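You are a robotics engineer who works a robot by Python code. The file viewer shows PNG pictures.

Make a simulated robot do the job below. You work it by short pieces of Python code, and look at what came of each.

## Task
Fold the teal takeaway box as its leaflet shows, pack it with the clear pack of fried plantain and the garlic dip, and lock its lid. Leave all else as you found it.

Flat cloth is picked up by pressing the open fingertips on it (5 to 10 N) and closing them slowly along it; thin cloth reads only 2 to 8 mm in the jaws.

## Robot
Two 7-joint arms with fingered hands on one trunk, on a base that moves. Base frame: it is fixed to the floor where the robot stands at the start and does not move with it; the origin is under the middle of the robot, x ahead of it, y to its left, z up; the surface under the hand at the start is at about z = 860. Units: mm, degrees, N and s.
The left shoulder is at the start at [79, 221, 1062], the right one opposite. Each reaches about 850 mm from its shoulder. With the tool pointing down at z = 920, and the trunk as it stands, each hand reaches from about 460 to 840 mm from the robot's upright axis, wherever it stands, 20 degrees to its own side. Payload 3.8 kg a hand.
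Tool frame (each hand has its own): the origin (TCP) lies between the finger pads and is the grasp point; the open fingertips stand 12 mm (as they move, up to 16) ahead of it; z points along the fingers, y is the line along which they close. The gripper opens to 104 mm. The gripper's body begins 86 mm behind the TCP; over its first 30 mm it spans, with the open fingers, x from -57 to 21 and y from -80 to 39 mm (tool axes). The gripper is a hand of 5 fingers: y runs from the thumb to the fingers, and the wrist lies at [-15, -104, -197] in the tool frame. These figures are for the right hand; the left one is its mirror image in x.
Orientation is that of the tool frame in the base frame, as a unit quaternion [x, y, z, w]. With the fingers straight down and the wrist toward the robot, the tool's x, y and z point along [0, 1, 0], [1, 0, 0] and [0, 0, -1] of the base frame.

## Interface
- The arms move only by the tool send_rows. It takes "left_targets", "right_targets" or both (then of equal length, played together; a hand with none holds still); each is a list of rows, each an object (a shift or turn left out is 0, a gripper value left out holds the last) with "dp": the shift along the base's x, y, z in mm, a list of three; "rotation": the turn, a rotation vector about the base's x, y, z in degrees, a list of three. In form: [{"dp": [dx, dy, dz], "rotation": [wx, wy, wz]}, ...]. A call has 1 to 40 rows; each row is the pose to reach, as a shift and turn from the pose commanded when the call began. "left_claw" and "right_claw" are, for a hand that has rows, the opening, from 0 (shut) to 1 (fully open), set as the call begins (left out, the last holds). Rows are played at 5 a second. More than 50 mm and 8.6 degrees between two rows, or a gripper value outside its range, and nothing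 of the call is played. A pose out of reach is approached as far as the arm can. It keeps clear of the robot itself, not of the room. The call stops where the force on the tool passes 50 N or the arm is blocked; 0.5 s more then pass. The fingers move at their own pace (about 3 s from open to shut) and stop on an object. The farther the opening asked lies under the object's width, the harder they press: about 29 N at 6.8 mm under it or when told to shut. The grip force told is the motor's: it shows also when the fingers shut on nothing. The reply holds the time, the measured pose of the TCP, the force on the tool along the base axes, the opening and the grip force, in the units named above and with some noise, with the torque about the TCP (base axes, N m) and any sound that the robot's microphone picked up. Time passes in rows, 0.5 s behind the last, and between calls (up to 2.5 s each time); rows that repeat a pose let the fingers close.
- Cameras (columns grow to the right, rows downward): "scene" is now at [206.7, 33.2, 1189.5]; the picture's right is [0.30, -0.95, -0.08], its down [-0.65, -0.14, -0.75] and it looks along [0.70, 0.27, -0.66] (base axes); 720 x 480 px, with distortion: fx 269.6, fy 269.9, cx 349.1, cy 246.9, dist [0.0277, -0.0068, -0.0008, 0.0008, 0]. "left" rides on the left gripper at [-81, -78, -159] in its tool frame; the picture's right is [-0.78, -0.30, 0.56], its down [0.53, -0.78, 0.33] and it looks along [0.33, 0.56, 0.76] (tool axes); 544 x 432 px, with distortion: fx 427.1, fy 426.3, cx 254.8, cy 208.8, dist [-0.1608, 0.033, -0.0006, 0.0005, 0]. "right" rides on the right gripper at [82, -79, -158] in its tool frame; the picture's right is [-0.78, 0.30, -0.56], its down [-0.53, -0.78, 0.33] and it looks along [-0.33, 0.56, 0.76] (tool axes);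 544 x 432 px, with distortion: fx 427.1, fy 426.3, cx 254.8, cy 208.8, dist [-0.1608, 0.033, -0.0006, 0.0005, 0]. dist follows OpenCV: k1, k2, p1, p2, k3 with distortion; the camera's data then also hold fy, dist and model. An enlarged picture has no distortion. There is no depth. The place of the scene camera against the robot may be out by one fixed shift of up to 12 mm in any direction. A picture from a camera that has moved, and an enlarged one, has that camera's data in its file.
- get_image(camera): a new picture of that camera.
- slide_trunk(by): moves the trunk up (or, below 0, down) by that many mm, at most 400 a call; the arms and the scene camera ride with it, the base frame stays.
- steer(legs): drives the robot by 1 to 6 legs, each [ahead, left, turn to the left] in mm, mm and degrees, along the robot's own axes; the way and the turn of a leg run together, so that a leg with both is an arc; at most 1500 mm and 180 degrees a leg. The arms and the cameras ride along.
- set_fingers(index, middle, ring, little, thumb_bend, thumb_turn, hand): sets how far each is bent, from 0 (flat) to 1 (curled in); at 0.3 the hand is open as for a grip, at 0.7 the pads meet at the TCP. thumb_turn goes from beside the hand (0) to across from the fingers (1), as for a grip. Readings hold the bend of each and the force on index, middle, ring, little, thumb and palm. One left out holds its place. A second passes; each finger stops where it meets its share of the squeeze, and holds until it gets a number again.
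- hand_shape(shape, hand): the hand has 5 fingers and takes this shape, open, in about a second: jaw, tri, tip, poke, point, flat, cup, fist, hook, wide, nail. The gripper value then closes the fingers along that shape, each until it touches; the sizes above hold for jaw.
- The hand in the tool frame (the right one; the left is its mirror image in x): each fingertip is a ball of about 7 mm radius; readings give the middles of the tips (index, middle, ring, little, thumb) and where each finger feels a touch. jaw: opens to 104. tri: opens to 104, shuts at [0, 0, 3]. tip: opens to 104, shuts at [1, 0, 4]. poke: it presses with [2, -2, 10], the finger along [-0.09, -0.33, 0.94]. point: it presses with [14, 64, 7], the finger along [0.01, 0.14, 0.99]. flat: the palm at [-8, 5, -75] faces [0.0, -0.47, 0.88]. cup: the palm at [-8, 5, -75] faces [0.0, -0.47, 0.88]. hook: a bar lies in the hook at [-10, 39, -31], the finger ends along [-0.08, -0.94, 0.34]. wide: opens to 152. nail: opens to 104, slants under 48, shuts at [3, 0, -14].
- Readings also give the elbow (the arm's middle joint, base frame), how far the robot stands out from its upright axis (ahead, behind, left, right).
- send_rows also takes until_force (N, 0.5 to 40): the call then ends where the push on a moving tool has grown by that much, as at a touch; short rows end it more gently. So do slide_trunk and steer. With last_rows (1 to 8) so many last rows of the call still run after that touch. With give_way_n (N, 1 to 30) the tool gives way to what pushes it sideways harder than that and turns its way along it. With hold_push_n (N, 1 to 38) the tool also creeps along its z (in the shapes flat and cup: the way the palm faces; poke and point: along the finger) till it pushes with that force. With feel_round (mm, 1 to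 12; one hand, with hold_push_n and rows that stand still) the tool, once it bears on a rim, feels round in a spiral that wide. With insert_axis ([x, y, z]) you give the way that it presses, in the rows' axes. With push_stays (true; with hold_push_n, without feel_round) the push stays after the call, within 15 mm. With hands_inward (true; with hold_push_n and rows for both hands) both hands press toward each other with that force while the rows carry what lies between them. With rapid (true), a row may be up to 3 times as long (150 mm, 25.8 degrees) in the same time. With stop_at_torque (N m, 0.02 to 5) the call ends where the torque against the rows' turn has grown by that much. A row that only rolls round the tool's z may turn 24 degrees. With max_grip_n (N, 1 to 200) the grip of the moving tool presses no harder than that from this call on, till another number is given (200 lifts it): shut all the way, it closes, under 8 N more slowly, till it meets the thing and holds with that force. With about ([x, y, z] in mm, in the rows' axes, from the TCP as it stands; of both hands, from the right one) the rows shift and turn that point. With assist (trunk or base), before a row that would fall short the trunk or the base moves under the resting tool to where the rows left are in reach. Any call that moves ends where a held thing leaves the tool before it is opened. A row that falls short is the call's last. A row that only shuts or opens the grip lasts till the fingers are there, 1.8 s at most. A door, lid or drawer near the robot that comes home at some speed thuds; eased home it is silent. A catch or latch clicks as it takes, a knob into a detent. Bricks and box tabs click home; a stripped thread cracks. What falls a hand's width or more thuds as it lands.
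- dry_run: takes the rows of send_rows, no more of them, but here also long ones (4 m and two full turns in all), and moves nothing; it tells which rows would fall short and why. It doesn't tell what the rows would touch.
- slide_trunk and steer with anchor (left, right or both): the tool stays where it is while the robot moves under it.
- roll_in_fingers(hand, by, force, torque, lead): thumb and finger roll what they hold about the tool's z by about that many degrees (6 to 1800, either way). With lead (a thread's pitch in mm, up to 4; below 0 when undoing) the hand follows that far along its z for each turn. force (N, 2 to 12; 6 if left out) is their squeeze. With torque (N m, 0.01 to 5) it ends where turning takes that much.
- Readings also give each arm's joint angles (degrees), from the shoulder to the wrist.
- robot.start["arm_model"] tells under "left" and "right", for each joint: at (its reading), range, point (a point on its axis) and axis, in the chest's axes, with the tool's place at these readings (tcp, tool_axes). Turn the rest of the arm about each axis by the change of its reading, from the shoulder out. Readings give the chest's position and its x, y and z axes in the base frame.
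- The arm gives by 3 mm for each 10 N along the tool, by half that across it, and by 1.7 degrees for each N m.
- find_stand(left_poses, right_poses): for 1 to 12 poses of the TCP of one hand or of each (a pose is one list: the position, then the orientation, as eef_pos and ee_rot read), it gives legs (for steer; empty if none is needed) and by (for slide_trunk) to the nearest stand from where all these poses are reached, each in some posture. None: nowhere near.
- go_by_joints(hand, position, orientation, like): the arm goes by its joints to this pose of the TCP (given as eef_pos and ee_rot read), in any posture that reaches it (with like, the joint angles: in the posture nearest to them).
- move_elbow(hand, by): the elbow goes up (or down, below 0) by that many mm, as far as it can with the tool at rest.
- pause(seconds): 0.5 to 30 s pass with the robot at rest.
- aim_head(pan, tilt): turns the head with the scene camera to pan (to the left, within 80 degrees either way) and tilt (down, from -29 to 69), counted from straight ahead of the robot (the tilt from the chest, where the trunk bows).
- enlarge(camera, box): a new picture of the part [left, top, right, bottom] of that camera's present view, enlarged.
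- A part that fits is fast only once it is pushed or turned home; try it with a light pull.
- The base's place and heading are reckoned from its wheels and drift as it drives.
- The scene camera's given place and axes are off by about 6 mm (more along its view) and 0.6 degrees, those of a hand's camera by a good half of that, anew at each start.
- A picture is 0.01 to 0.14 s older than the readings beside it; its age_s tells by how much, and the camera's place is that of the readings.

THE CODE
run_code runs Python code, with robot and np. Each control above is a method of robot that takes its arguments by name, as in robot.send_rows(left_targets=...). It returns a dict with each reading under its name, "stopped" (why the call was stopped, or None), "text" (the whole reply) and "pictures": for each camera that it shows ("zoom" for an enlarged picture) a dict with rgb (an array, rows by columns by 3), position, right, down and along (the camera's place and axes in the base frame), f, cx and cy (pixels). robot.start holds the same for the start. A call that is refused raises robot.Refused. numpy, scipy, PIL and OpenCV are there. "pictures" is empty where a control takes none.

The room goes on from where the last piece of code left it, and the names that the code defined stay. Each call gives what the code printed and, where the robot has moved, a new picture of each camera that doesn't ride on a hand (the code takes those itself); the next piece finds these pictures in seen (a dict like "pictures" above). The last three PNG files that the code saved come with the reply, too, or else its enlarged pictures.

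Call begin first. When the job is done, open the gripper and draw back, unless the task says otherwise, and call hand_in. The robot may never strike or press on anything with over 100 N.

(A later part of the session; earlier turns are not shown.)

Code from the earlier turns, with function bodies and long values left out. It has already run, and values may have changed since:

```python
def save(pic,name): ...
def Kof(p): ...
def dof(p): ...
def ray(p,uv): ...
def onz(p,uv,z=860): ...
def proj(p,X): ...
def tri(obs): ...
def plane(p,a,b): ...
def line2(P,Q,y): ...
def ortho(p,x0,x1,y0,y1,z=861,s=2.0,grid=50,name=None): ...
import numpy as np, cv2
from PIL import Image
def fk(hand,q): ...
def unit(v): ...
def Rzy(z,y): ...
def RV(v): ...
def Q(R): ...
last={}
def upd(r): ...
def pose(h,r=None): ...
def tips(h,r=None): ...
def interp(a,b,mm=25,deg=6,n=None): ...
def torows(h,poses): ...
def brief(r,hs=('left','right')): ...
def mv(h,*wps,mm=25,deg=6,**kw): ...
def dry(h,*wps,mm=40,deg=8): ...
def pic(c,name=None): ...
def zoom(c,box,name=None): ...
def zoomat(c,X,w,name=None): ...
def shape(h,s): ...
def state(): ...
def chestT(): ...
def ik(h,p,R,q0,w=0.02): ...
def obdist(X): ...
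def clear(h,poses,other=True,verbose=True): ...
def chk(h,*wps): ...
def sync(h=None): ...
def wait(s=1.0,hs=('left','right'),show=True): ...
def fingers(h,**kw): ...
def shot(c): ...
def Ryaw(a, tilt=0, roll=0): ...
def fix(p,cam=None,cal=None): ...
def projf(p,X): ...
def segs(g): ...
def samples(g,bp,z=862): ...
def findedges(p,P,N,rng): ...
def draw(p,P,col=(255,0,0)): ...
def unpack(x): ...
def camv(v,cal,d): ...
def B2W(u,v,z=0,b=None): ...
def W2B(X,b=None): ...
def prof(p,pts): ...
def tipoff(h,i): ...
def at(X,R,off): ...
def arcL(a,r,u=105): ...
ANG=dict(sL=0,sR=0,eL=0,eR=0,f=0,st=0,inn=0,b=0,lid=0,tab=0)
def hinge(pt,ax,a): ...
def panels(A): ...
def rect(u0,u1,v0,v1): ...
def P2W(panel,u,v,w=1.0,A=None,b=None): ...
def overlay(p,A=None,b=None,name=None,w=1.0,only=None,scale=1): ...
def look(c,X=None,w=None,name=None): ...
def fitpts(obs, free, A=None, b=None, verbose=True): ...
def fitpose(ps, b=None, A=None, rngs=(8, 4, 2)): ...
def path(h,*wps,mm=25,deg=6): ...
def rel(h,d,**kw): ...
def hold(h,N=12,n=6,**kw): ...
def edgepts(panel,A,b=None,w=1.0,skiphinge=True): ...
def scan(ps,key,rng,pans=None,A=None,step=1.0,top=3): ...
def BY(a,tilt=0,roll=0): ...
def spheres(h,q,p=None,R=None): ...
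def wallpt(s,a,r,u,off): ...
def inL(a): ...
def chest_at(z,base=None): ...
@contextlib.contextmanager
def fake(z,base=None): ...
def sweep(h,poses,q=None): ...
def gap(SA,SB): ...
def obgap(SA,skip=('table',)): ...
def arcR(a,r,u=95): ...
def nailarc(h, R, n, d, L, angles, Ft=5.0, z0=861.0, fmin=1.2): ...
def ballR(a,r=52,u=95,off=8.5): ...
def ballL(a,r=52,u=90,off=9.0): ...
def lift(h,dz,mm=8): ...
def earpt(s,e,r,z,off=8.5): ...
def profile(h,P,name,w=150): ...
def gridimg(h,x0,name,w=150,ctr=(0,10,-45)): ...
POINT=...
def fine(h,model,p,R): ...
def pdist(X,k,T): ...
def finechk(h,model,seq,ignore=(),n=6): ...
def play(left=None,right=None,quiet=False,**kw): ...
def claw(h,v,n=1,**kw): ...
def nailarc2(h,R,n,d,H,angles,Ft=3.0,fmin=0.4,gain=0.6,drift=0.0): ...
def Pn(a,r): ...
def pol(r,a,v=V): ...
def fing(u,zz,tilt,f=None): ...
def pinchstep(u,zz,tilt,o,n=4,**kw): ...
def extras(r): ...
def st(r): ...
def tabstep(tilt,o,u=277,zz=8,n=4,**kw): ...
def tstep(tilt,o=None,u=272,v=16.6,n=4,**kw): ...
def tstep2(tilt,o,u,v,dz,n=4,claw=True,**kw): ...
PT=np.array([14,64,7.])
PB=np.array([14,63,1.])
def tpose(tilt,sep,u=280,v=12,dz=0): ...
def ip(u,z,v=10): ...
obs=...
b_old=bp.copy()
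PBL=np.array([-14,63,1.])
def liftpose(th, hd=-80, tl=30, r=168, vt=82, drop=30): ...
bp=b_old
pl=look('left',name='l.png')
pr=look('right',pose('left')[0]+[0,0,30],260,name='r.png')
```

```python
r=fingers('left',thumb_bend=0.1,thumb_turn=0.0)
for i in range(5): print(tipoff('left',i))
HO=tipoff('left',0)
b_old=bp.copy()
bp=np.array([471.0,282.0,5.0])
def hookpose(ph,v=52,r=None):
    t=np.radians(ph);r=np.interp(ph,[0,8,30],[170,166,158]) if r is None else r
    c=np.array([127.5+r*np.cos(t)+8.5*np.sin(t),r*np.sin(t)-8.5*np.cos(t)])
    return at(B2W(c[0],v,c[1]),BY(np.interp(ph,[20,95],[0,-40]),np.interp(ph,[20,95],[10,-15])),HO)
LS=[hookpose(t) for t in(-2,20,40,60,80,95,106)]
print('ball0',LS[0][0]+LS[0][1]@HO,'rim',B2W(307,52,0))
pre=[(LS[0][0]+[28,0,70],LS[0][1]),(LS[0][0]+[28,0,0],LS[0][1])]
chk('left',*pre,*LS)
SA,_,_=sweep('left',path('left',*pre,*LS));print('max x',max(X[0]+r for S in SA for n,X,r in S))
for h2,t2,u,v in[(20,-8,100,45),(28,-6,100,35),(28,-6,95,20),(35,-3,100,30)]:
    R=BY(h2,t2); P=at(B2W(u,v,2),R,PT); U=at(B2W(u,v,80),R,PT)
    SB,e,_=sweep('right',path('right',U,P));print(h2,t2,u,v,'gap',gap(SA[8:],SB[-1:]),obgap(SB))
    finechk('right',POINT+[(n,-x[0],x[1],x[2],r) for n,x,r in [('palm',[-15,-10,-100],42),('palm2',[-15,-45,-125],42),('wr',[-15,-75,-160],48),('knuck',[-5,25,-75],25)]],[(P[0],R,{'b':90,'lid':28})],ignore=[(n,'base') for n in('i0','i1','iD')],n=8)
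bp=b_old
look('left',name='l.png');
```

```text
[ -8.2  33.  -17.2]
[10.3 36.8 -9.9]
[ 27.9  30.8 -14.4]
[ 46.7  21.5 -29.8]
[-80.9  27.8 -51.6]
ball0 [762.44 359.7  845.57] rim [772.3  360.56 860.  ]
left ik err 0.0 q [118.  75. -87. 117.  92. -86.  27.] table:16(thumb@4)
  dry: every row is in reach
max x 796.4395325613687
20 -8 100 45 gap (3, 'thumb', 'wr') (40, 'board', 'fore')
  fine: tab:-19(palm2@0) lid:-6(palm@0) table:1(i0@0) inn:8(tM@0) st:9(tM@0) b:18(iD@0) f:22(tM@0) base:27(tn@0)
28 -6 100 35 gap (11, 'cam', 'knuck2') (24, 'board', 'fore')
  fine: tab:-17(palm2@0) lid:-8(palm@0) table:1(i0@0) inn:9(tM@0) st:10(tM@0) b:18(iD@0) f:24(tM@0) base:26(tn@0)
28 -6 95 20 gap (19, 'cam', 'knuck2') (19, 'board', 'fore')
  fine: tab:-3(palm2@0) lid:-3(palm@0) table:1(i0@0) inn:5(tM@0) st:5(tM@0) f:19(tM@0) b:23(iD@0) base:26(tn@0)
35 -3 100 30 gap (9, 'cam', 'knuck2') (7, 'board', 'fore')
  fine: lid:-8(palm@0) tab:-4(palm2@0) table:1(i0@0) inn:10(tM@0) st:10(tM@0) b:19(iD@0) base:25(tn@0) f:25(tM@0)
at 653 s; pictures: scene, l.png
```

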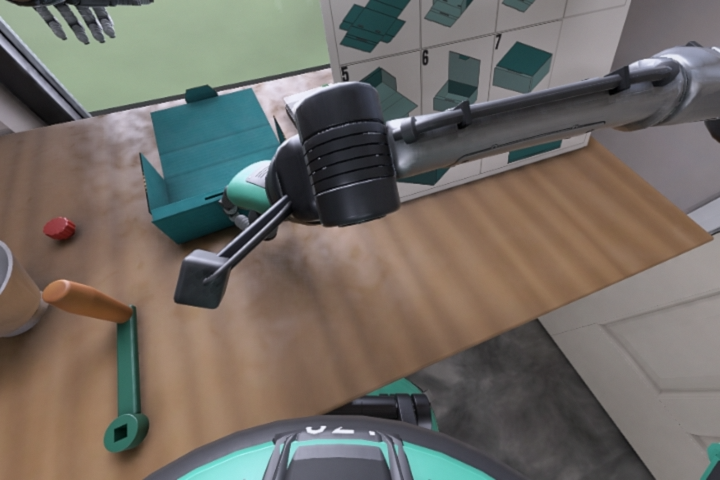

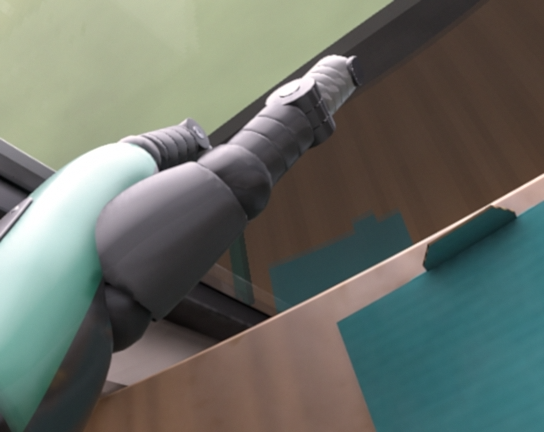

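```python
ims=[]
for tb,tt in[(0,0.5),(0,0.75),(0,1),(1,1),(1,0.6)]:
    r=fingers('left',thumb_bend=tb,thumb_turn=tt); print(tb,tt,tipoff('left',4),last['left_bend'])
    ims.append(np.asarray(look('left')['rgb']))
ims.append(ims[-1]*0)
Image.fromarray(np.vstack([np.hstack(ims[:3]),np.hstack(ims[3:])]).astype(np.uint8)).save('l.png')
```

```text
0 0.5 [-98.4 -22.2 -50. ] [0.6, 0.53, 0.57, 0.67, 0.05, 0.12]
0 0.75 [-97.  -60.6 -60.8] [0.6, 0.53, 0.57, 0.67, 0.0, 0.16]
0 1 [-90.7 -65.4 -51.2] [0.6, 0.53, 0.57, 0.67, 0.0, 0.26]
1 1 [-71.3 -36.4 -15.9] [0.6, 0.53, 0.57, 0.67, 0.32, 0.47]
1 0.6 [-46.4  -0.1  -5.4] [0.6, 0.53, 0.57, 0.67, 0.75, 0.65]
at 660 s; pictures: scene, l.png
```

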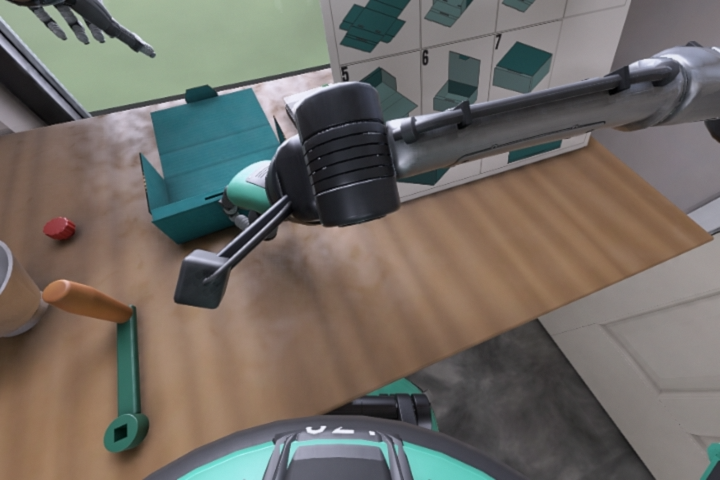

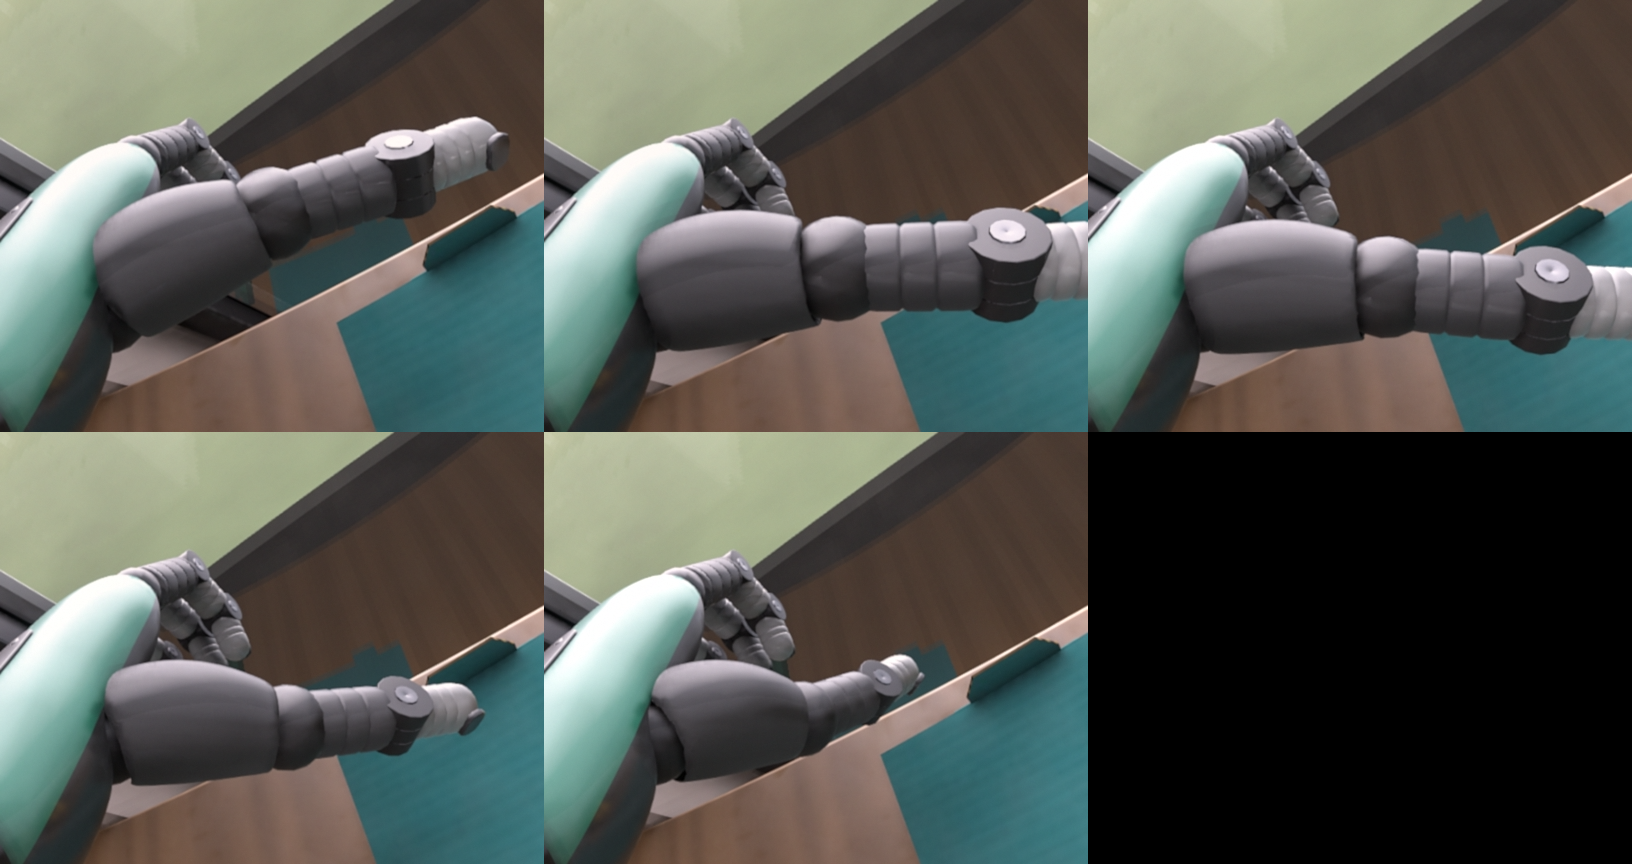

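```python
r=fingers('left',thumb_bend=0,thumb_turn=0.1); wait(2.5)
print(tipoff('left',4),last['left_bend'])
HO=tipoff('left',0);TH=tipoff('left',4);print(HO)
b_old=bp.copy()
bp=np.array([471.0,282.0,5.0])
def hookpose(ph,v=58,r=None):
    t=np.radians(ph);r=np.interp(ph,[0,8,30],[170,166,158]) if r is None else r
    c=np.array([127.5+r*np.cos(t)+8.5*np.sin(t),r*np.sin(t)-8.5*np.cos(t)])
    return at(B2W(c[0],v,c[1]),BY(np.interp(ph,[15,90],[0,-50]),np.interp(ph,[20,95],[10,-10])),HO)
LS=[hookpose(t) for t in(-2,20,40,60,80,95,106)]
pre=[(LS[0][0]+[28,0,70],LS[0][1]),(LS[0][0]+[28,0,0],LS[0][1])]
chk('left',*pre,*LS)
PP=path('left',*pre,*LS);SA,_,_=sweep('left',PP)
SA=[[s for s in S if s[0]!='thumb']+[('tht',p+R@TH,10),('thm',p+R@(TH*.5+np.array([-8,-15,-50])),18)] for S,(p,R) in zip(SA,PP)]
print([ (t,np.round(W2B(p+R@TH))) for t,(p,R) in zip((-2,20,40,60,80,95,106),LS)])
RP=[x for x in POINT if x[0][0]!='t']+[(n,-x[0],x[1],x[2],r) for n,x,r in [('palm',[-15,-10,-100],42),('palm2',[-15,-45,-125],42),('wr',[-15,-75,-160],48),('knuck',[-5,25,-75],25),('tt',[49,48,-43],9),('tb',[25,0,-75],18)]]
for h2,t2,u,v in[(10,0,100,-20),(10,0,100,0),(20,0,100,-10),(20,3,102,0)]:
    R=BY(h2,t2); P=at(B2W(u,v,2),R,PT); U=at(B2W(u,v,80),R,PT)
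    SB,e,_=sweep('right',path('right',U,P));print(h2,t2,u,v,'gap',gap(SA[8:],SB[-1:]),obgap(SB))
    finechk('right',RP,[(P[0],R,{'b':90,'lid':28})],ignore=[(n,'base') for n in('i0','i1','iD')],n=8);print(dry('right',at(B2W(-20,10,90),BY(25,3),PT),U,P))
bp=b_old
```

```text
t=663.7 stop=None
 L p=[700.4, 390.8, 959.6] F=[-0.4, 0.0, -0.8] T=[-0.03, -0.02, 0.0] open=126.6 ff=[0.1, 0.0, 0.0, 0.0, 0.0, 0.1] err=[ 0.4  0.9 -0.6] rot 0.2
 R p=[364.5, 240.8, 884.9] F=[0.1, -0.6, 0.5] T=[0.0, 0.01, -0.02] open=96.0 ff=[0.0, 0.0, 0.0, 0.0, 0.0, 0.1] err=[ 0.1 -0.6 -0.7] rot 0.3
  left_mean force: [0.06, -0.01, 0.09]
  right_mean force: [0.0, 0.11, -0.01]
[-103.7  -52.5  -76.1] [0.6, 0.53, 0.57, 0.67, 0.0, 0.12]
[ -8.2  33.  -17.2]
left ik err 0.0 q [117.  80. -87. 118.  95. -79.  14.] table:16(knuck@5)
  dry: every row is in reach
[(-2, array([203., -38.,  29.])), (20, array([182., -32.,  90.])), (40, array([140.,  -8., 147.])), (60, array([ 93.,  18., 192.])), (80, array([ 40.,  43., 222.])), (95, array([  1.,  53., 231.])), (106, array([-29.,  53., 227.]))]
10 0 100 -20 gap (30, 'tht', 'cam') (35, 'board', 'wr')
  fine: table:1(i0@0) sR:4(lP@0) st:10(palm@0) inn:11(palm@0) eR:14(palm@0) f:18(palm@0) lid:19(knuck@0) tab:20(palm@0)
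every row is in reach
10 0 100 0 gap (23, 'tht', 'cam2') (45, 'board', 'fore')
  fine: table:1(i0@0) tab:9(palm@0) st:10(palm@0) inn:11(palm@0) eR:17(palm@0) f:18(palm@0) lid:19(knuck@0) b:20(i0@0)
every row is in reach
20 0 100 -10 gap (40, 'tht', 'cam') (19, 'board', 'j6')
  fine: table:1(i0@0) sR:7(lP@0) lid:12(palm@0) st:13(palm@0) inn:14(palm@0) eR:17(palm@0) tab:19(palm@0) b:20(i0@0)
every row is in reach
20 3 102 0 gap (42, 'cam', 'knuck') (25, 'board', 'j6')
  fine: table:1(i0@0) st:8(palm@0) inn:9(palm@0) eR:12(palm@0) sR:16(lP@0) lid:16(palm@0) f:17(palm@0) tab:18(palm@0)
every row is in reach
at 664 s; pictures: scene
```

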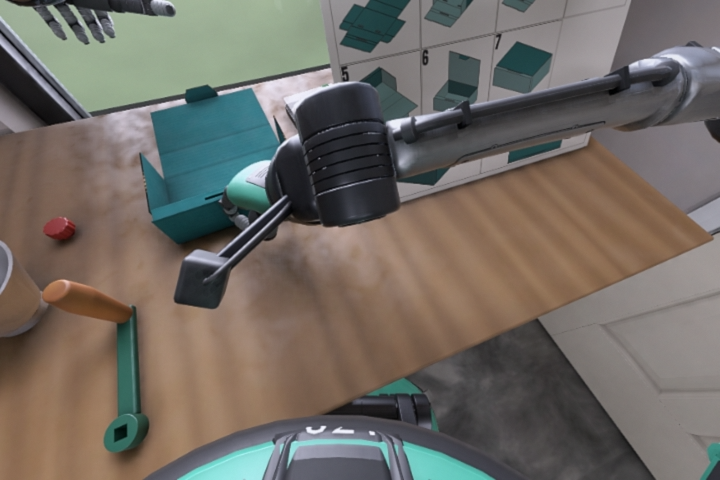

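```python
R=BY(25,3)
r=mv('right',at(B2W(-12,4,28),R,PB),quiet=True)
r=mv('right',at(B2W(-9+49,4,28),R,PB),mm=8)
r=mv('right',at(B2W(25,4,28),R,PB),at(B2W(20,4,100),R,PB),quiet=True)
bp=np.array([471.0,282.0,5.0])
r=fingers('right',thumb_bend=0.7,thumb_turn=0.0); wait(2.0,) 
print(tipoff('right',4),last['right_bend'])
pl=look('left'); pr=look('right')
overlay(pl,name='l.png',scale=2); overlay(pr,name='r.png',scale=2)
```

```text
t=666.2 stop=None
 R p=[416.8, 239.1, 884.5] F=[-0.2, 0.1, 0.3] T=[-0.02, 0.0, -0.01] open=96.0 ff=[0.0, 0.1, 0.1, 0.0, 0.0, 0.0] err=[ 2.6 -2.2 -1.2] rot 0.3
t=670.6 stop=None
 L p=[700.4, 390.8, 959.6] F=[-0.1, -0.2, -0.4] T=[0.01, -0.01, 0.0] open=127.2 ff=[0.0, 0.0, 0.0, 0.0, 0.0, 0.1] err=[ 0.3  1.  -0.8] rot 0.2
 R p=[393.1, 238.5, 957.7] F=[0.0, 0.7, -0.1] T=[-0.02, -0.03, -0.01] open=78.9 ff=[0.0, 0.0, 0.0, 0.1, 0.0, 0.0] err=[-1.2 -0.9 -0. ] rot 0.3
  left_mean force: [-0.35, 0.05, -0.15]
  right_mean force: [-0.06, -0.02, -0.12]
[ 79.8  10.8 -43. ] [0.29, 1.0, 1.0, 1.0, 0.78, 0.22]
at 671 s; pictures: scene, l.png, r.png
```

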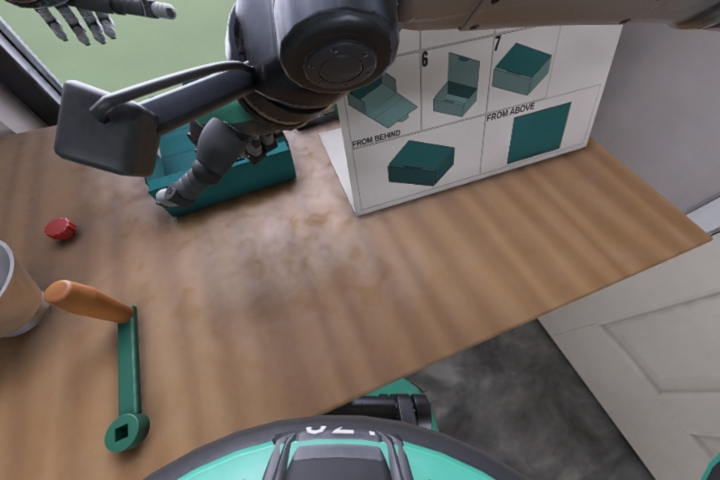

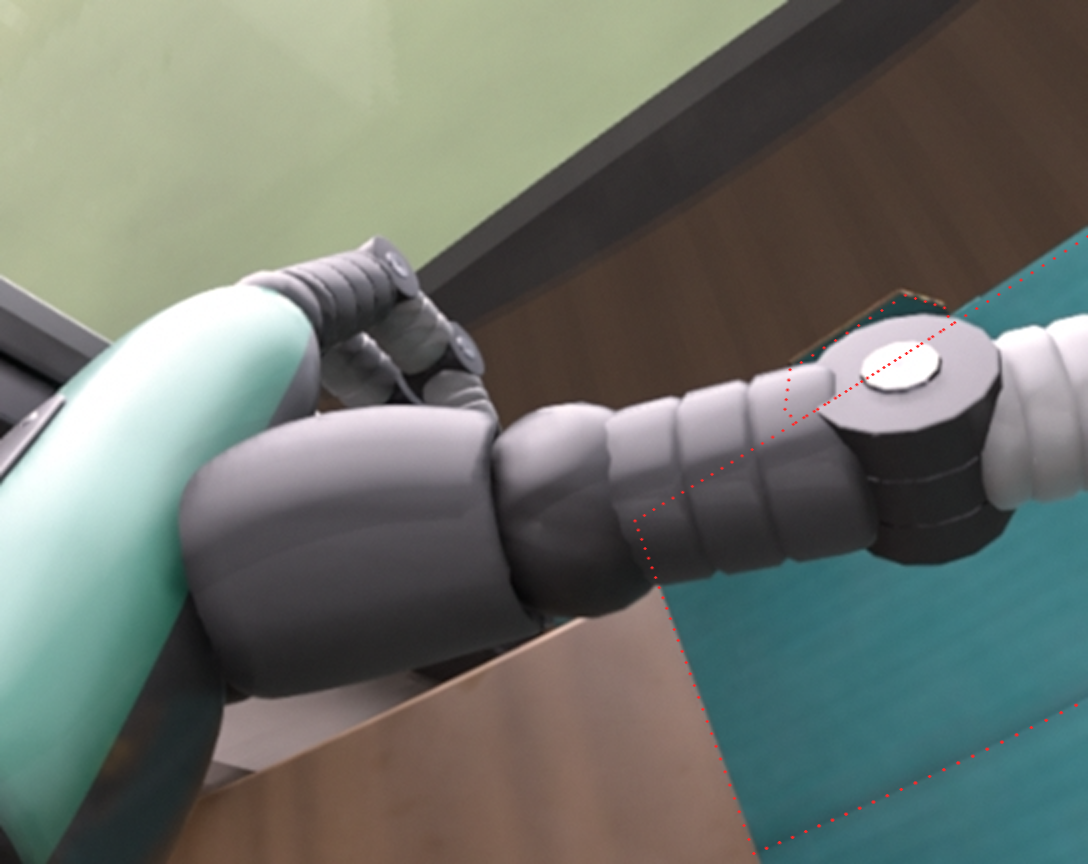

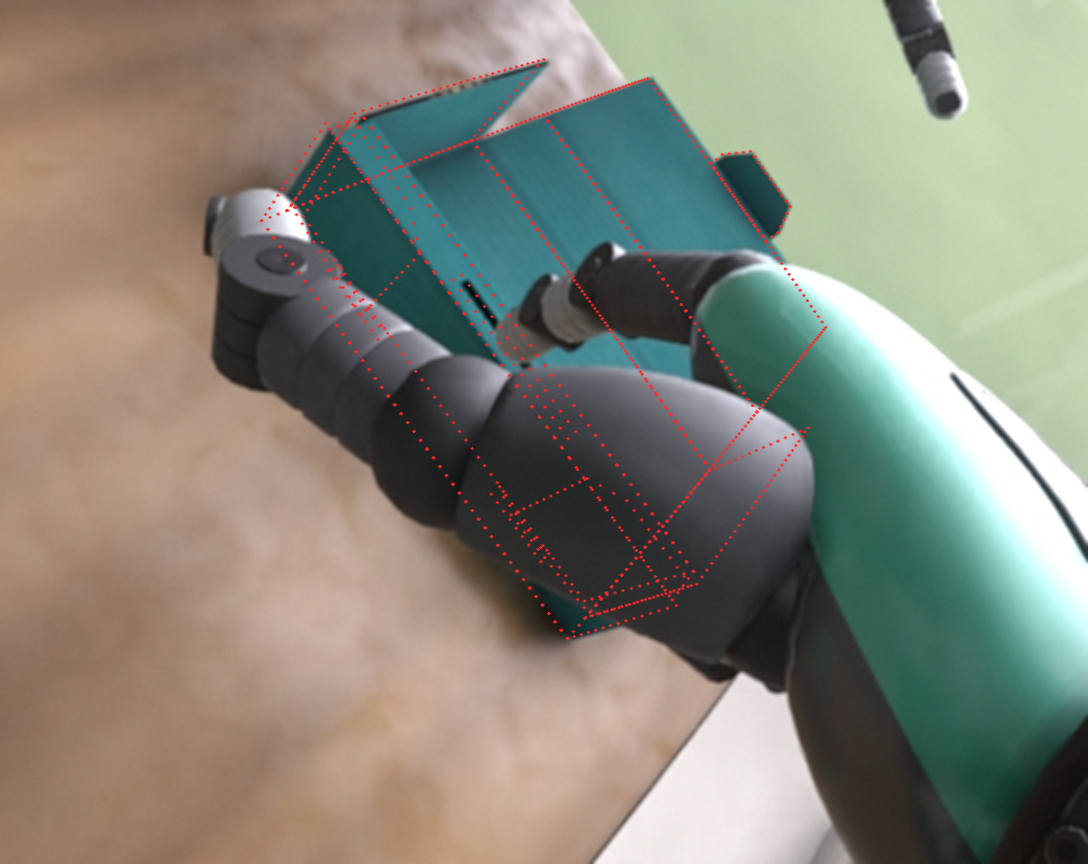

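```python
bp=np.array([473.3,281.0,5.0])
r=fingers('right',thumb_bend=0,thumb_turn=0.1); wait(3.0)
print(tipoff('right',4),last['right_bend'])
R=BY(18,1); P=at(B2W(101,-3,10),R,PT); U=at(B2W(101,-3,85),R,PT)
chk('right',U,P)
mv('right',U,quiet=True); mv('right',P,mm=15,quiet=True)
r=rel('right',[0,0,-12],mm=3,until_force=3)
r=hold('right',14)
print(W2B(tips('right')))
pr=look('right'); overlay(pr,name='r.png',scale=2)
```

```text
t=674.5 stop=None
 L p=[700.4, 390.8, 959.6] F=[-1.0, -1.3, -1.0] T=[-0.02, 0.02, 0.0] open=127.2 ff=[0.1, 0.1, 0.0, 0.0, 0.0, 0.0] err=[ 0.3  1.  -0.8] rot 0.2
 R p=[393.1, 238.5, 957.7] F=[0.7, -0.3, -0.1] T=[0.03, 0.02, 0.0] open=149.3 ff=[0.1, 0.1, 0.0, 0.0, 0.1, 0.0] err=[-1.2 -0.9 -0. ] rot 0.3
  left_mean force: [-0.04, -0.01, 0.03]
  right_mean force: [-0.15, 0.1, 0.04]
[104.3 -51.4 -75.2] [0.29, 1.0, 1.0, 1.0, 0.05, 0.09]
right ik err 0.0 q [ 99.  12. -93.  96.  59. -60.  50.] board:30(j6@5) table:66(knuck@5) other:48(palm@3)
  dry: every row is in reach
t=679.5 stop=stopped in row 4 (right hand): the force on the tool changed by as much as was asked; the commanded pose now lies on the row's line, as far along as the tool got
 R p=[520.3, 247.6, 866.0] F=[0.0, -0.1, 0.3] T=[0.05, -0.07, 0.0] open=149.2 ff=[1.0, 0.0, 0.0, 0.0, 0.0, 0.0] err=[-0.1 -1.1 -0.3] rot 0.5
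  right_touch: [[12.7, 63.5, 5.3], None, None, None, None]
  stopped in row 4 (right hand): the force on the tool changed by as much as was asked; the commanded pose now lies on the row's line, as far along as the tool got
t=680.9 stop=None
 R p=[520.6, 247.0, 862.5] F=[-3.8, -2.4, 13.1] T=[0.5, -0.68, 0.05] open=149.9 ff=[12.7, 0.0, 0.0, 0.0, 0.0, 0.0] err=[-1.4 -2.5  7.1] rot 0.0
  left_mean force: [0.1, 0.06, -0.15]
  right_mean force: [-3.09, -1.56, 9.34]
  right_still pressing with: 14
  right_touch: [[15.4, 66.5, 4.4], None, None, None, None]
[[100.94  -5.16   7.08]
 [ 37.59 -50.67  59.05]
 [ 38.97 -66.26  64.62]
 [ 43.62 -78.24  67.85]
 [-40.51  42.48  76.87]]
at 681 s; pictures: scene, r.png
```

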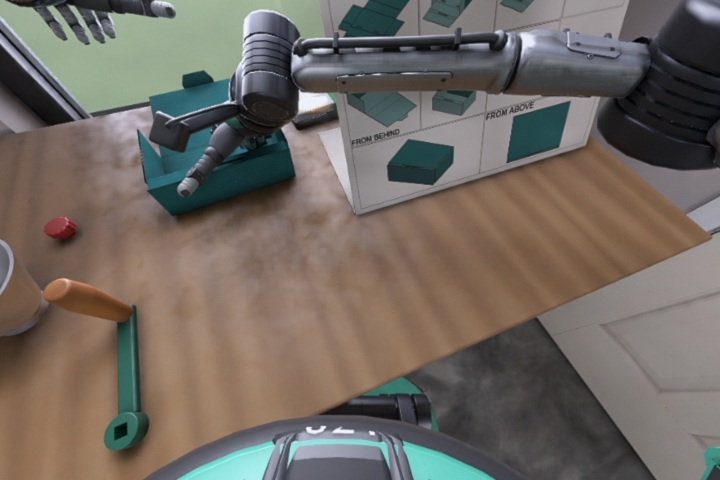

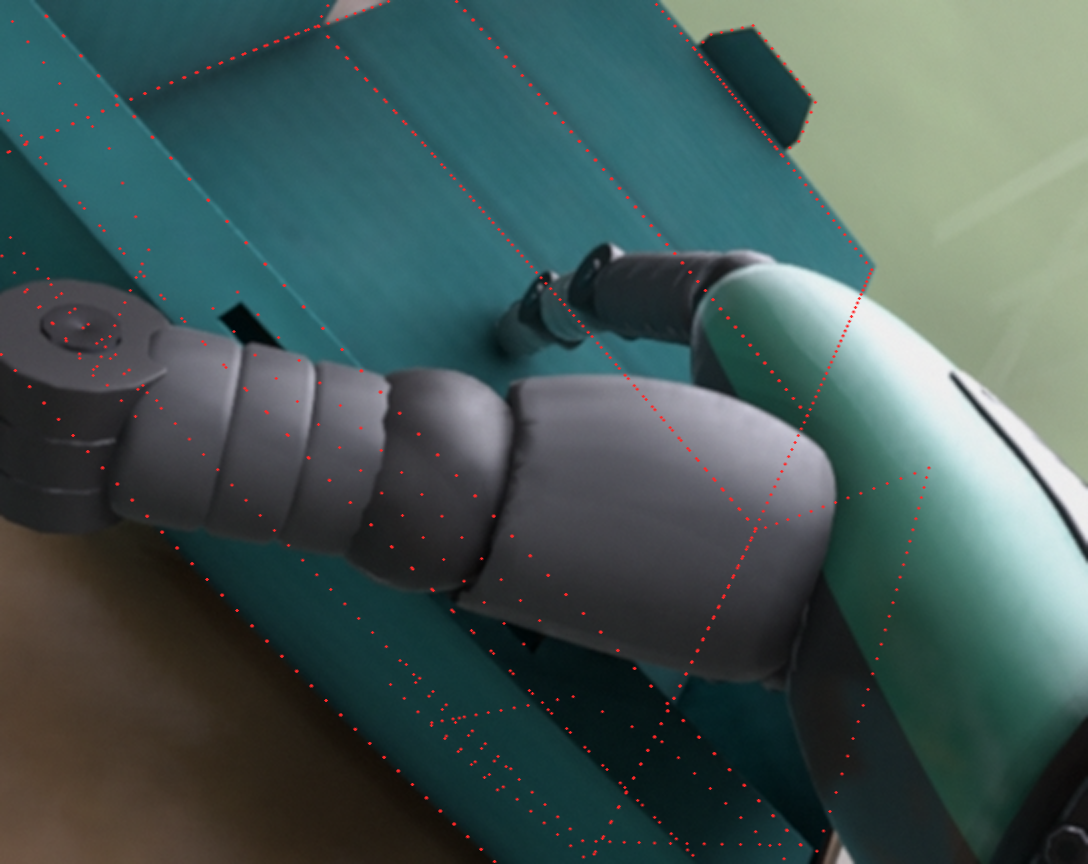

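```python
r=fingers('left',ring=0.3,little=0.3); wait(1.0)
for i in range(5): print(tipoff('left',i))
HO=tipoff('left',0)
P0=hookpose(-2)
pre=[(P0[0]+[26,2,80],P0[1]),(P0[0]+[26,2,0],P0[1])]
for i in range(5): print(P0[0]+P0[1]@tipoff('left',i), W2B(P0[0]+P0[1]@tipoff('left',i)))
mv('left',pre[0],quiet=True); r=mv('left',pre[1],mm=12,until_force=3)
r=mv('left',P0,mm=6,until_force=3)
print(tips('left'))
pr=look('right',B2W(300,50,0),200); overlay(pr,name='r.png')
pl=look('left',name='l.png')
```

```text
t=683.9 stop=None
 L p=[700.5, 390.5, 960.5] F=[-0.1, -1.2, 0.0] T=[-0.03, -0.03, -0.01] open=127.2 ff=[0.0, 0.1, 0.1, 0.0, 0.1, 0.0] err=[0.4 0.7 0.1] rot 0.2
 R p=[520.5, 247.1, 862.3] F=[-3.6, -2.7, 12.9] T=[0.52, -0.7, 0.05] open=149.8 ff=[12.9, 0.0, 0.1, 0.0, 0.0, 0.1] err=[-1.5 -2.4  6.9] rot 0.1
  left_mean force: [-0.22, -0.02, -0.17]
  right_mean force: [-4.02, -2.53, 13.08]
  right_still pressing with: 14
  right_touch: [[14.6, 67.2, 3.7], None, None, None, None]
[ -8.2  33.  -17.2]
[10.3 36.8 -9.9]
[27.4 33.9 -6.2]
[ 44.2  17.8 -21.4]
[-104.3  -52.7  -77.4]
[764.21 364.67 845.57] [297.1   58.   -14.43]
[767.59 383.54 839.04] [302.11  76.5  -20.96]
[763.9  400.38 834.9 ] [299.9  93.6 -25.1]
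[744.01 415.51 847.07] [281.4  110.4  -12.93]
[678.1  260.67 889.98] [202.25 -38.1   29.98]
t=688.9 stop=None
 L p=[762.1, 372.6, 823.7] F=[0.4, -0.2, -0.7] T=[0.0, -0.01, 0.0] open=127.1 ff=[0.0, 0.0, 0.1, 0.0, 0.1, 0.0] err=[2.  0.3 0.8] rot 0.3
  right_still pressing with: 14
  right_touch: [[14.8, 67.3, 4.0], None, None, None, None]
t=690.5 stop=None
 L p=[734.7, 370.6, 823.1] F=[0.5, 1.1, 0.5] T=[-0.02, 0.03, -0.01] open=127.5 ff=[1.1, 0.0, 0.0, 0.0, 0.0, 0.1] err=[0.6 0.3 0.2] rot 0.3
  left_touch: [[-10.1, 44.8, -30.5], None, None, None, None]
  right_still pressing with: 14
  right_touch: [[15.1, 67.3, 3.5], None, None, None, None]
[[764.7  365.08 845.94]
 [768.07 383.95 839.42]
 [782.18 401.67 833.91]
 [755.47 417.66 843.24]
 [678.56 260.91 889.92]]
at 690 s; pictures: scene, r.png, l.png
```

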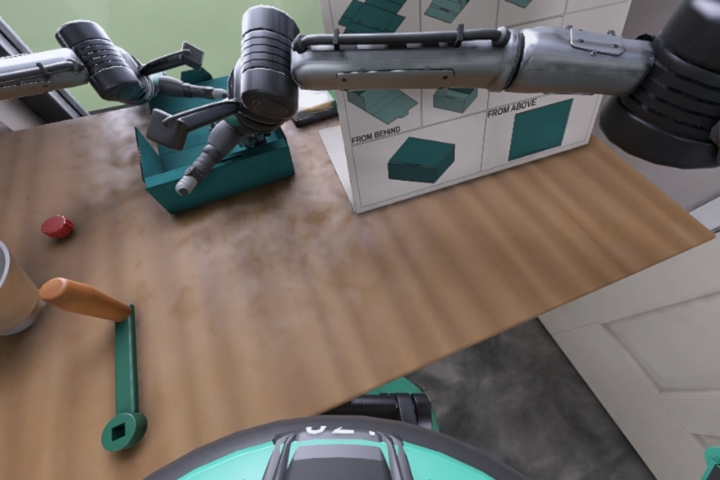

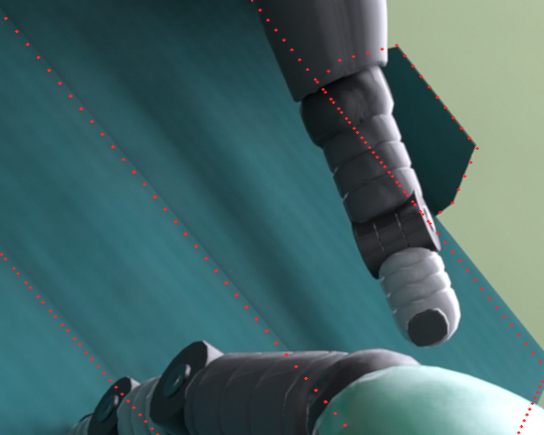

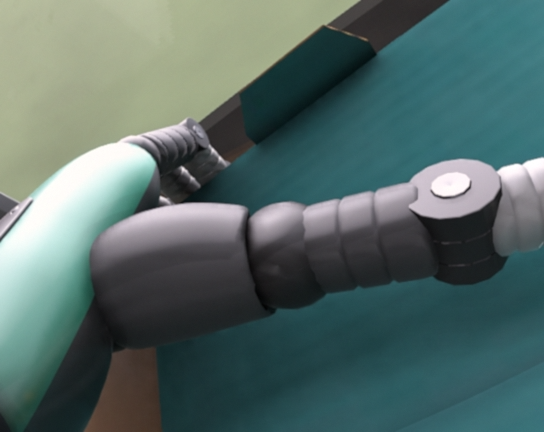

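```python
def hookpose(ph,v=58,r=None):
    t=np.radians(ph);r=np.interp(ph,[-2,12,25,40,80],[170,167.5,164,161,158]) if r is None else r
    c=np.array([127.5+r*np.cos(t)+8.5*np.sin(t),r*np.sin(t)-8.5*np.cos(t)])
    return at(B2W(c[0],v,c[1]),BY(np.interp(ph,[15,90],[0,-50]),np.interp(ph,[20,95],[10,-10])),HO)
r=play(left=[hookpose(t) for t in np.arange(0,25,2.5)]); 
r=play(left=[hookpose(t) for t in np.arange(25,56,3)]); print(extras(r))
pr=look('right'); overlay(pr,{**ANG,'b':45,'lid':15},name='r.png',scale=2)
pl=look('left',name='l.png')
```

```text
t=692.8 stop=None
 L p=[720.6, 372.6, 892.0] F=[1.8, 0.9, -0.1] T=[0.01, 0.06, 0.06] open=127.4 ff=[1.3, 0.0, 0.0, 0.0, 0.1, 0.1] err=[ 0.3  1.  -0.8] rot 0.1
  left_touch: [[-10.2, 45.1, -30.0], None, None, None, None]
  right_still pressing with: 14
  right_touch: [[15.2, 66.9, 4.1], None, None, None, None]
t=695.5 stop=None
 L p=[666.6, 378.5, 968.4] F=[0.4, -0.4, -0.1] T=[0.01, 0.01, 0.01] open=127.3 ff=[0.5, 0.0, 0.0, 0.0, 0.0, 0.1] err=[ 0.5  0.3 -0.1] rot 0.3
  left_touch: [[-11.0, 29.7, -20.5], None, None, None, None]
  right_still pressing with: 14
  right_touch: [[14.4, 67.9, 3.3], None, None, None, None]
[]
at 695 s; pictures: scene, r.png, l.png
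```

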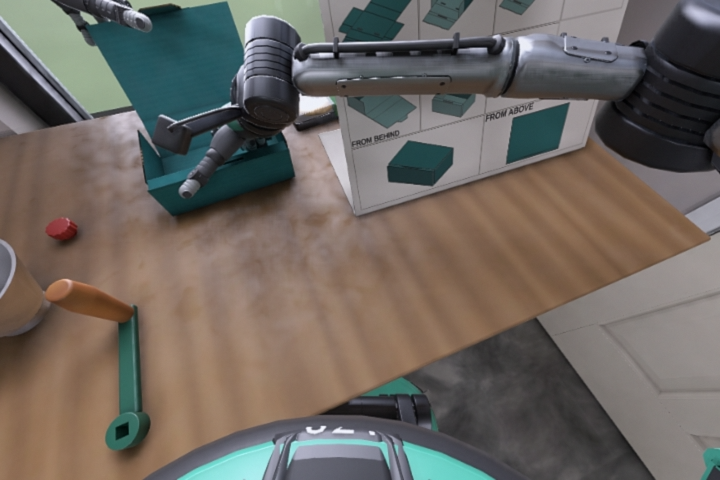

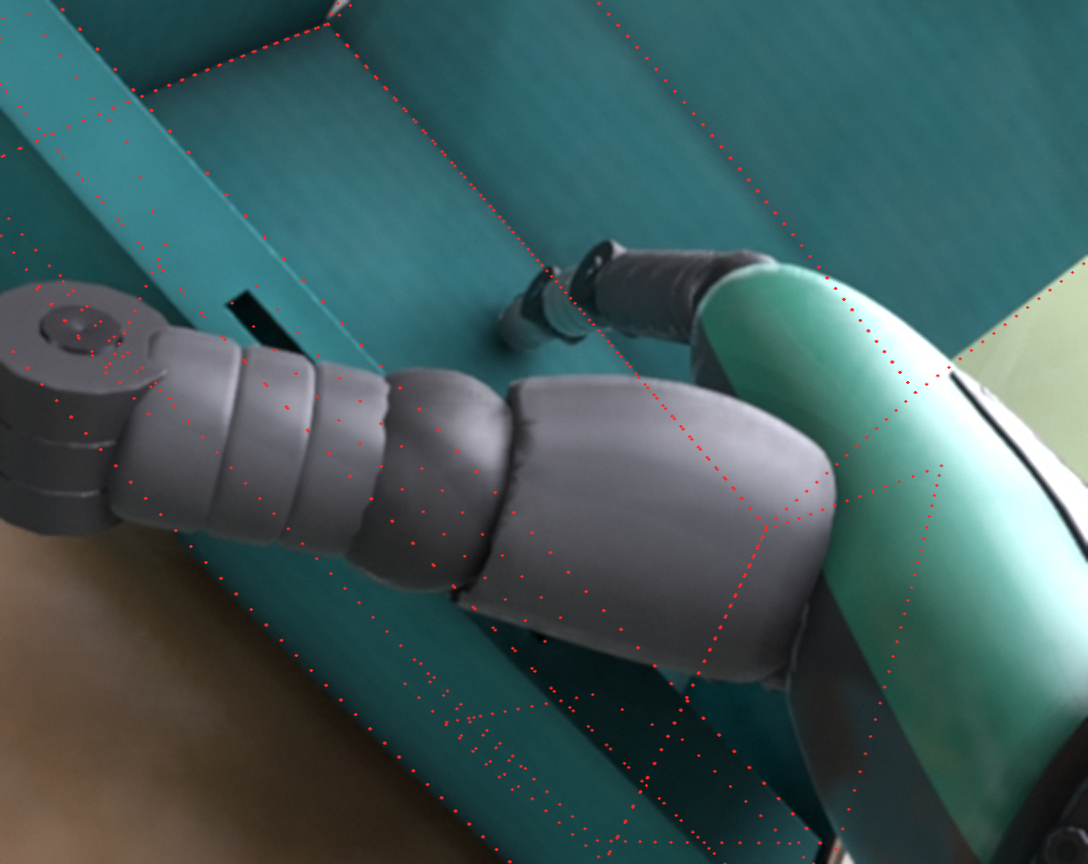

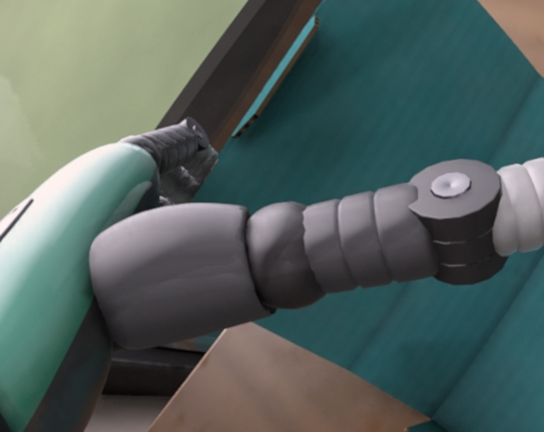

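```python
r=play(left=[hookpose(t) for t in np.arange(58,93,3)],until_force=4); print(extras(r))
pl=look('left'); ps=look('scene')
for a in [(80,17)]:
    overlay(pl,{**ANG,'b':a[0],'lid':a[1]},name='l.png',scale=2); overlay(ps,{**ANG,'b':a[0],'lid':a[1]},name='s.png',scale=2)
```

```text
t=699.7 stop=None
 L p=[583.4, 381.3, 1004.8] F=[0.4, -0.6, 1.2] T=[0.01, 0.02, 0.03] open=127.2 ff=[0.5, 0.0, 0.0, 0.0, 0.1, 0.0] err=[ 1.6  0.2 -1.5] rot 0.3
  left_touch: [[-12.4, 29.1, -9.6], None, None, None, None]
  right_still pressing with: 14
  right_touch: [[13.5, 67.0, 2.7], None, None, None, None]
[]
at 700 s; pictures: scene, l.png, s.png
```

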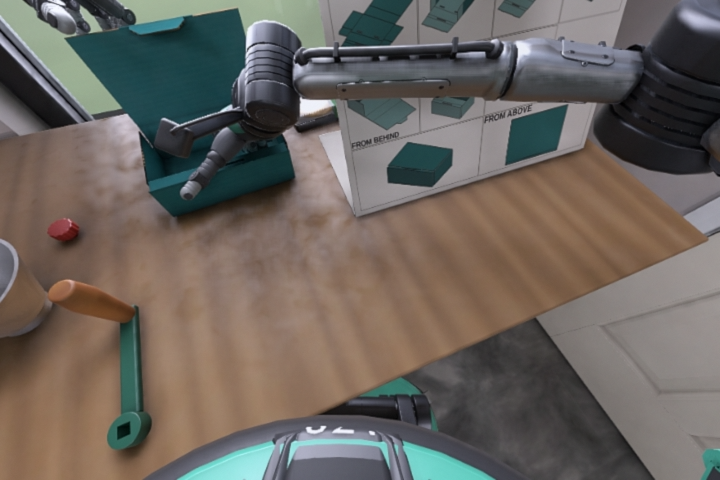

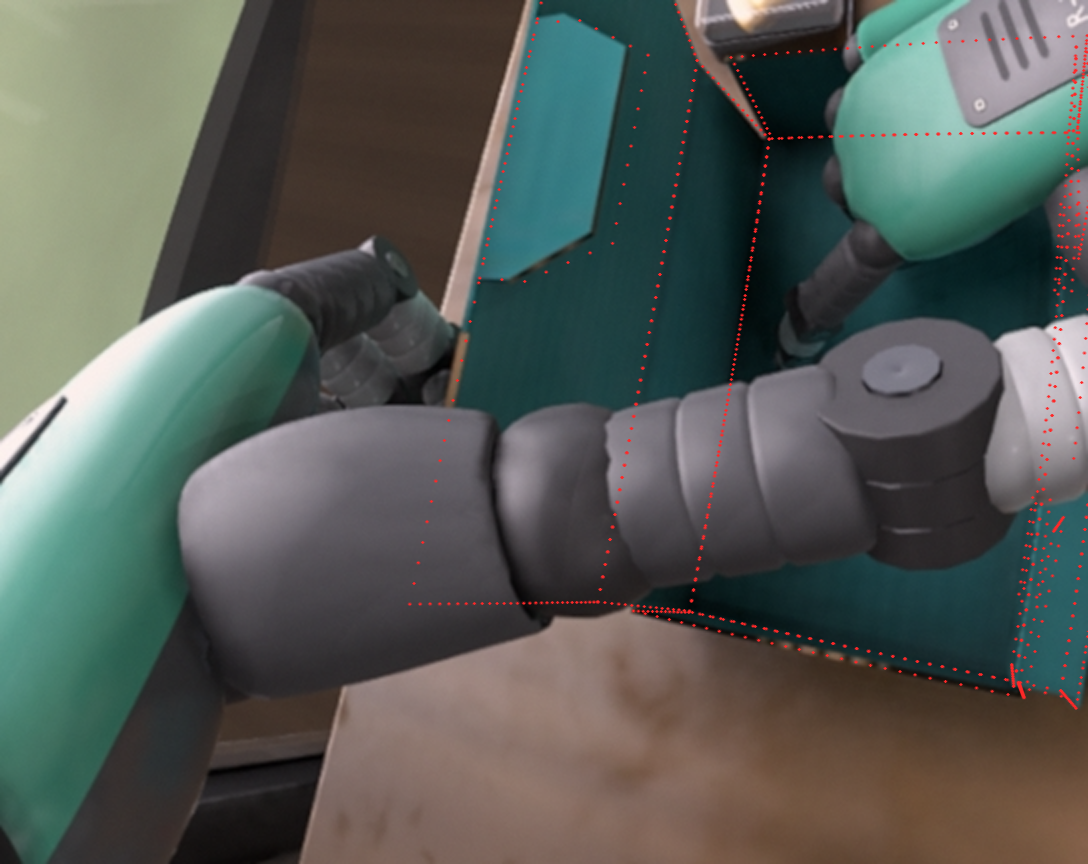

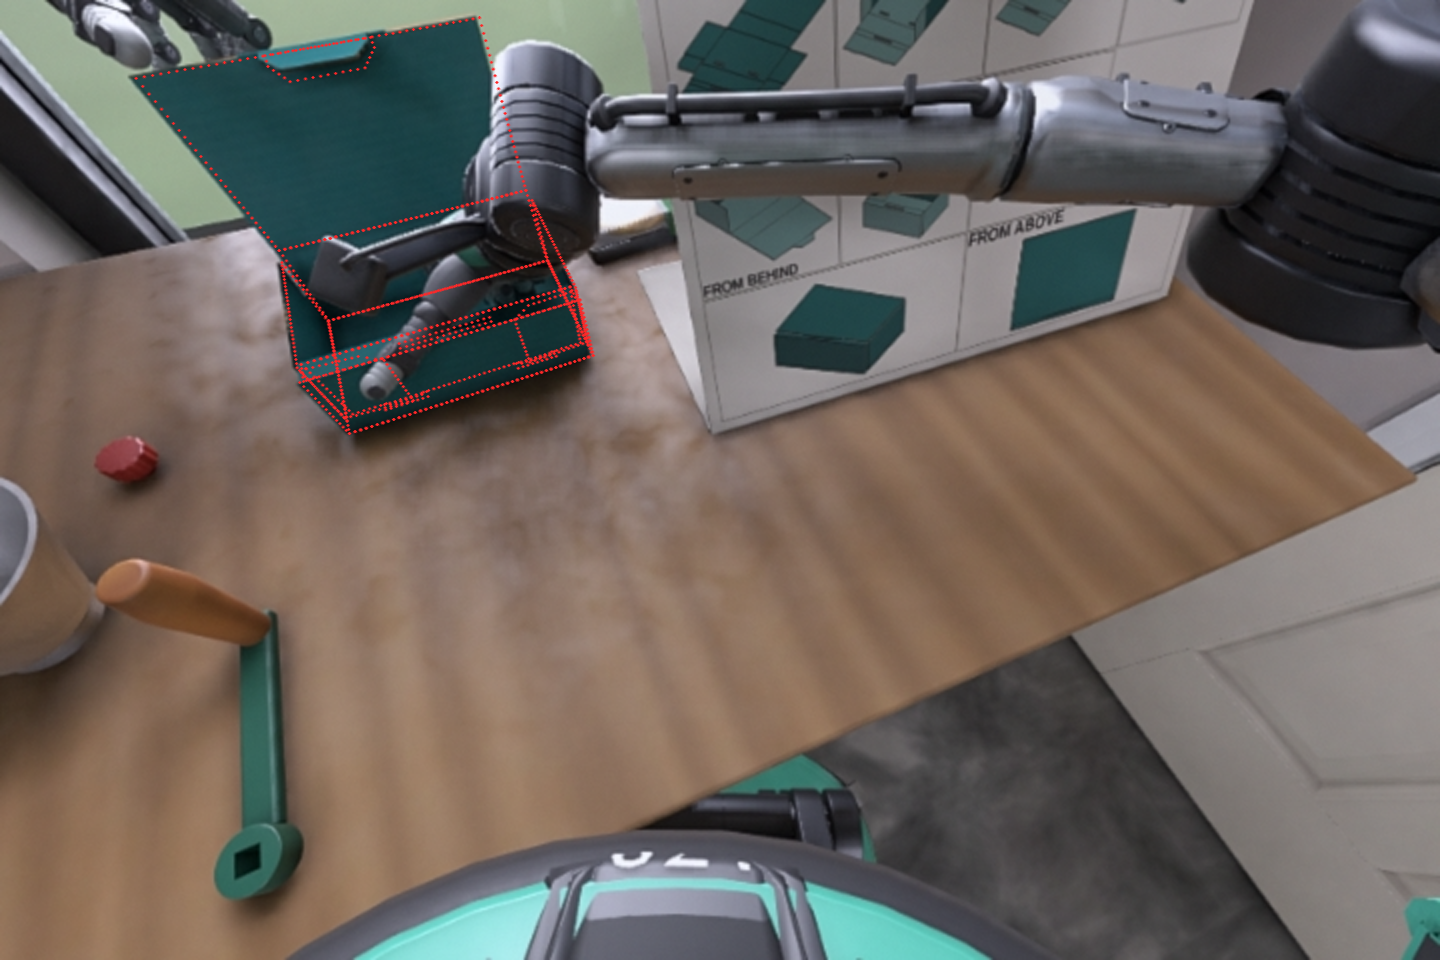

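```python
A={**ANG,'b':80,'lid':17}
X=P2W('tab',315,0,1,A=A)
zl=look('left',X,220); zs=look('scene',X,130)
for t in (80,):
    overlay(zl,{**A,'tab':t},name='l.png',scale=2); overlay(zs,{**A,'tab':t},name='s.png',scale=2)
```

```text
at 700 s; pictures: l.png, s.png
```

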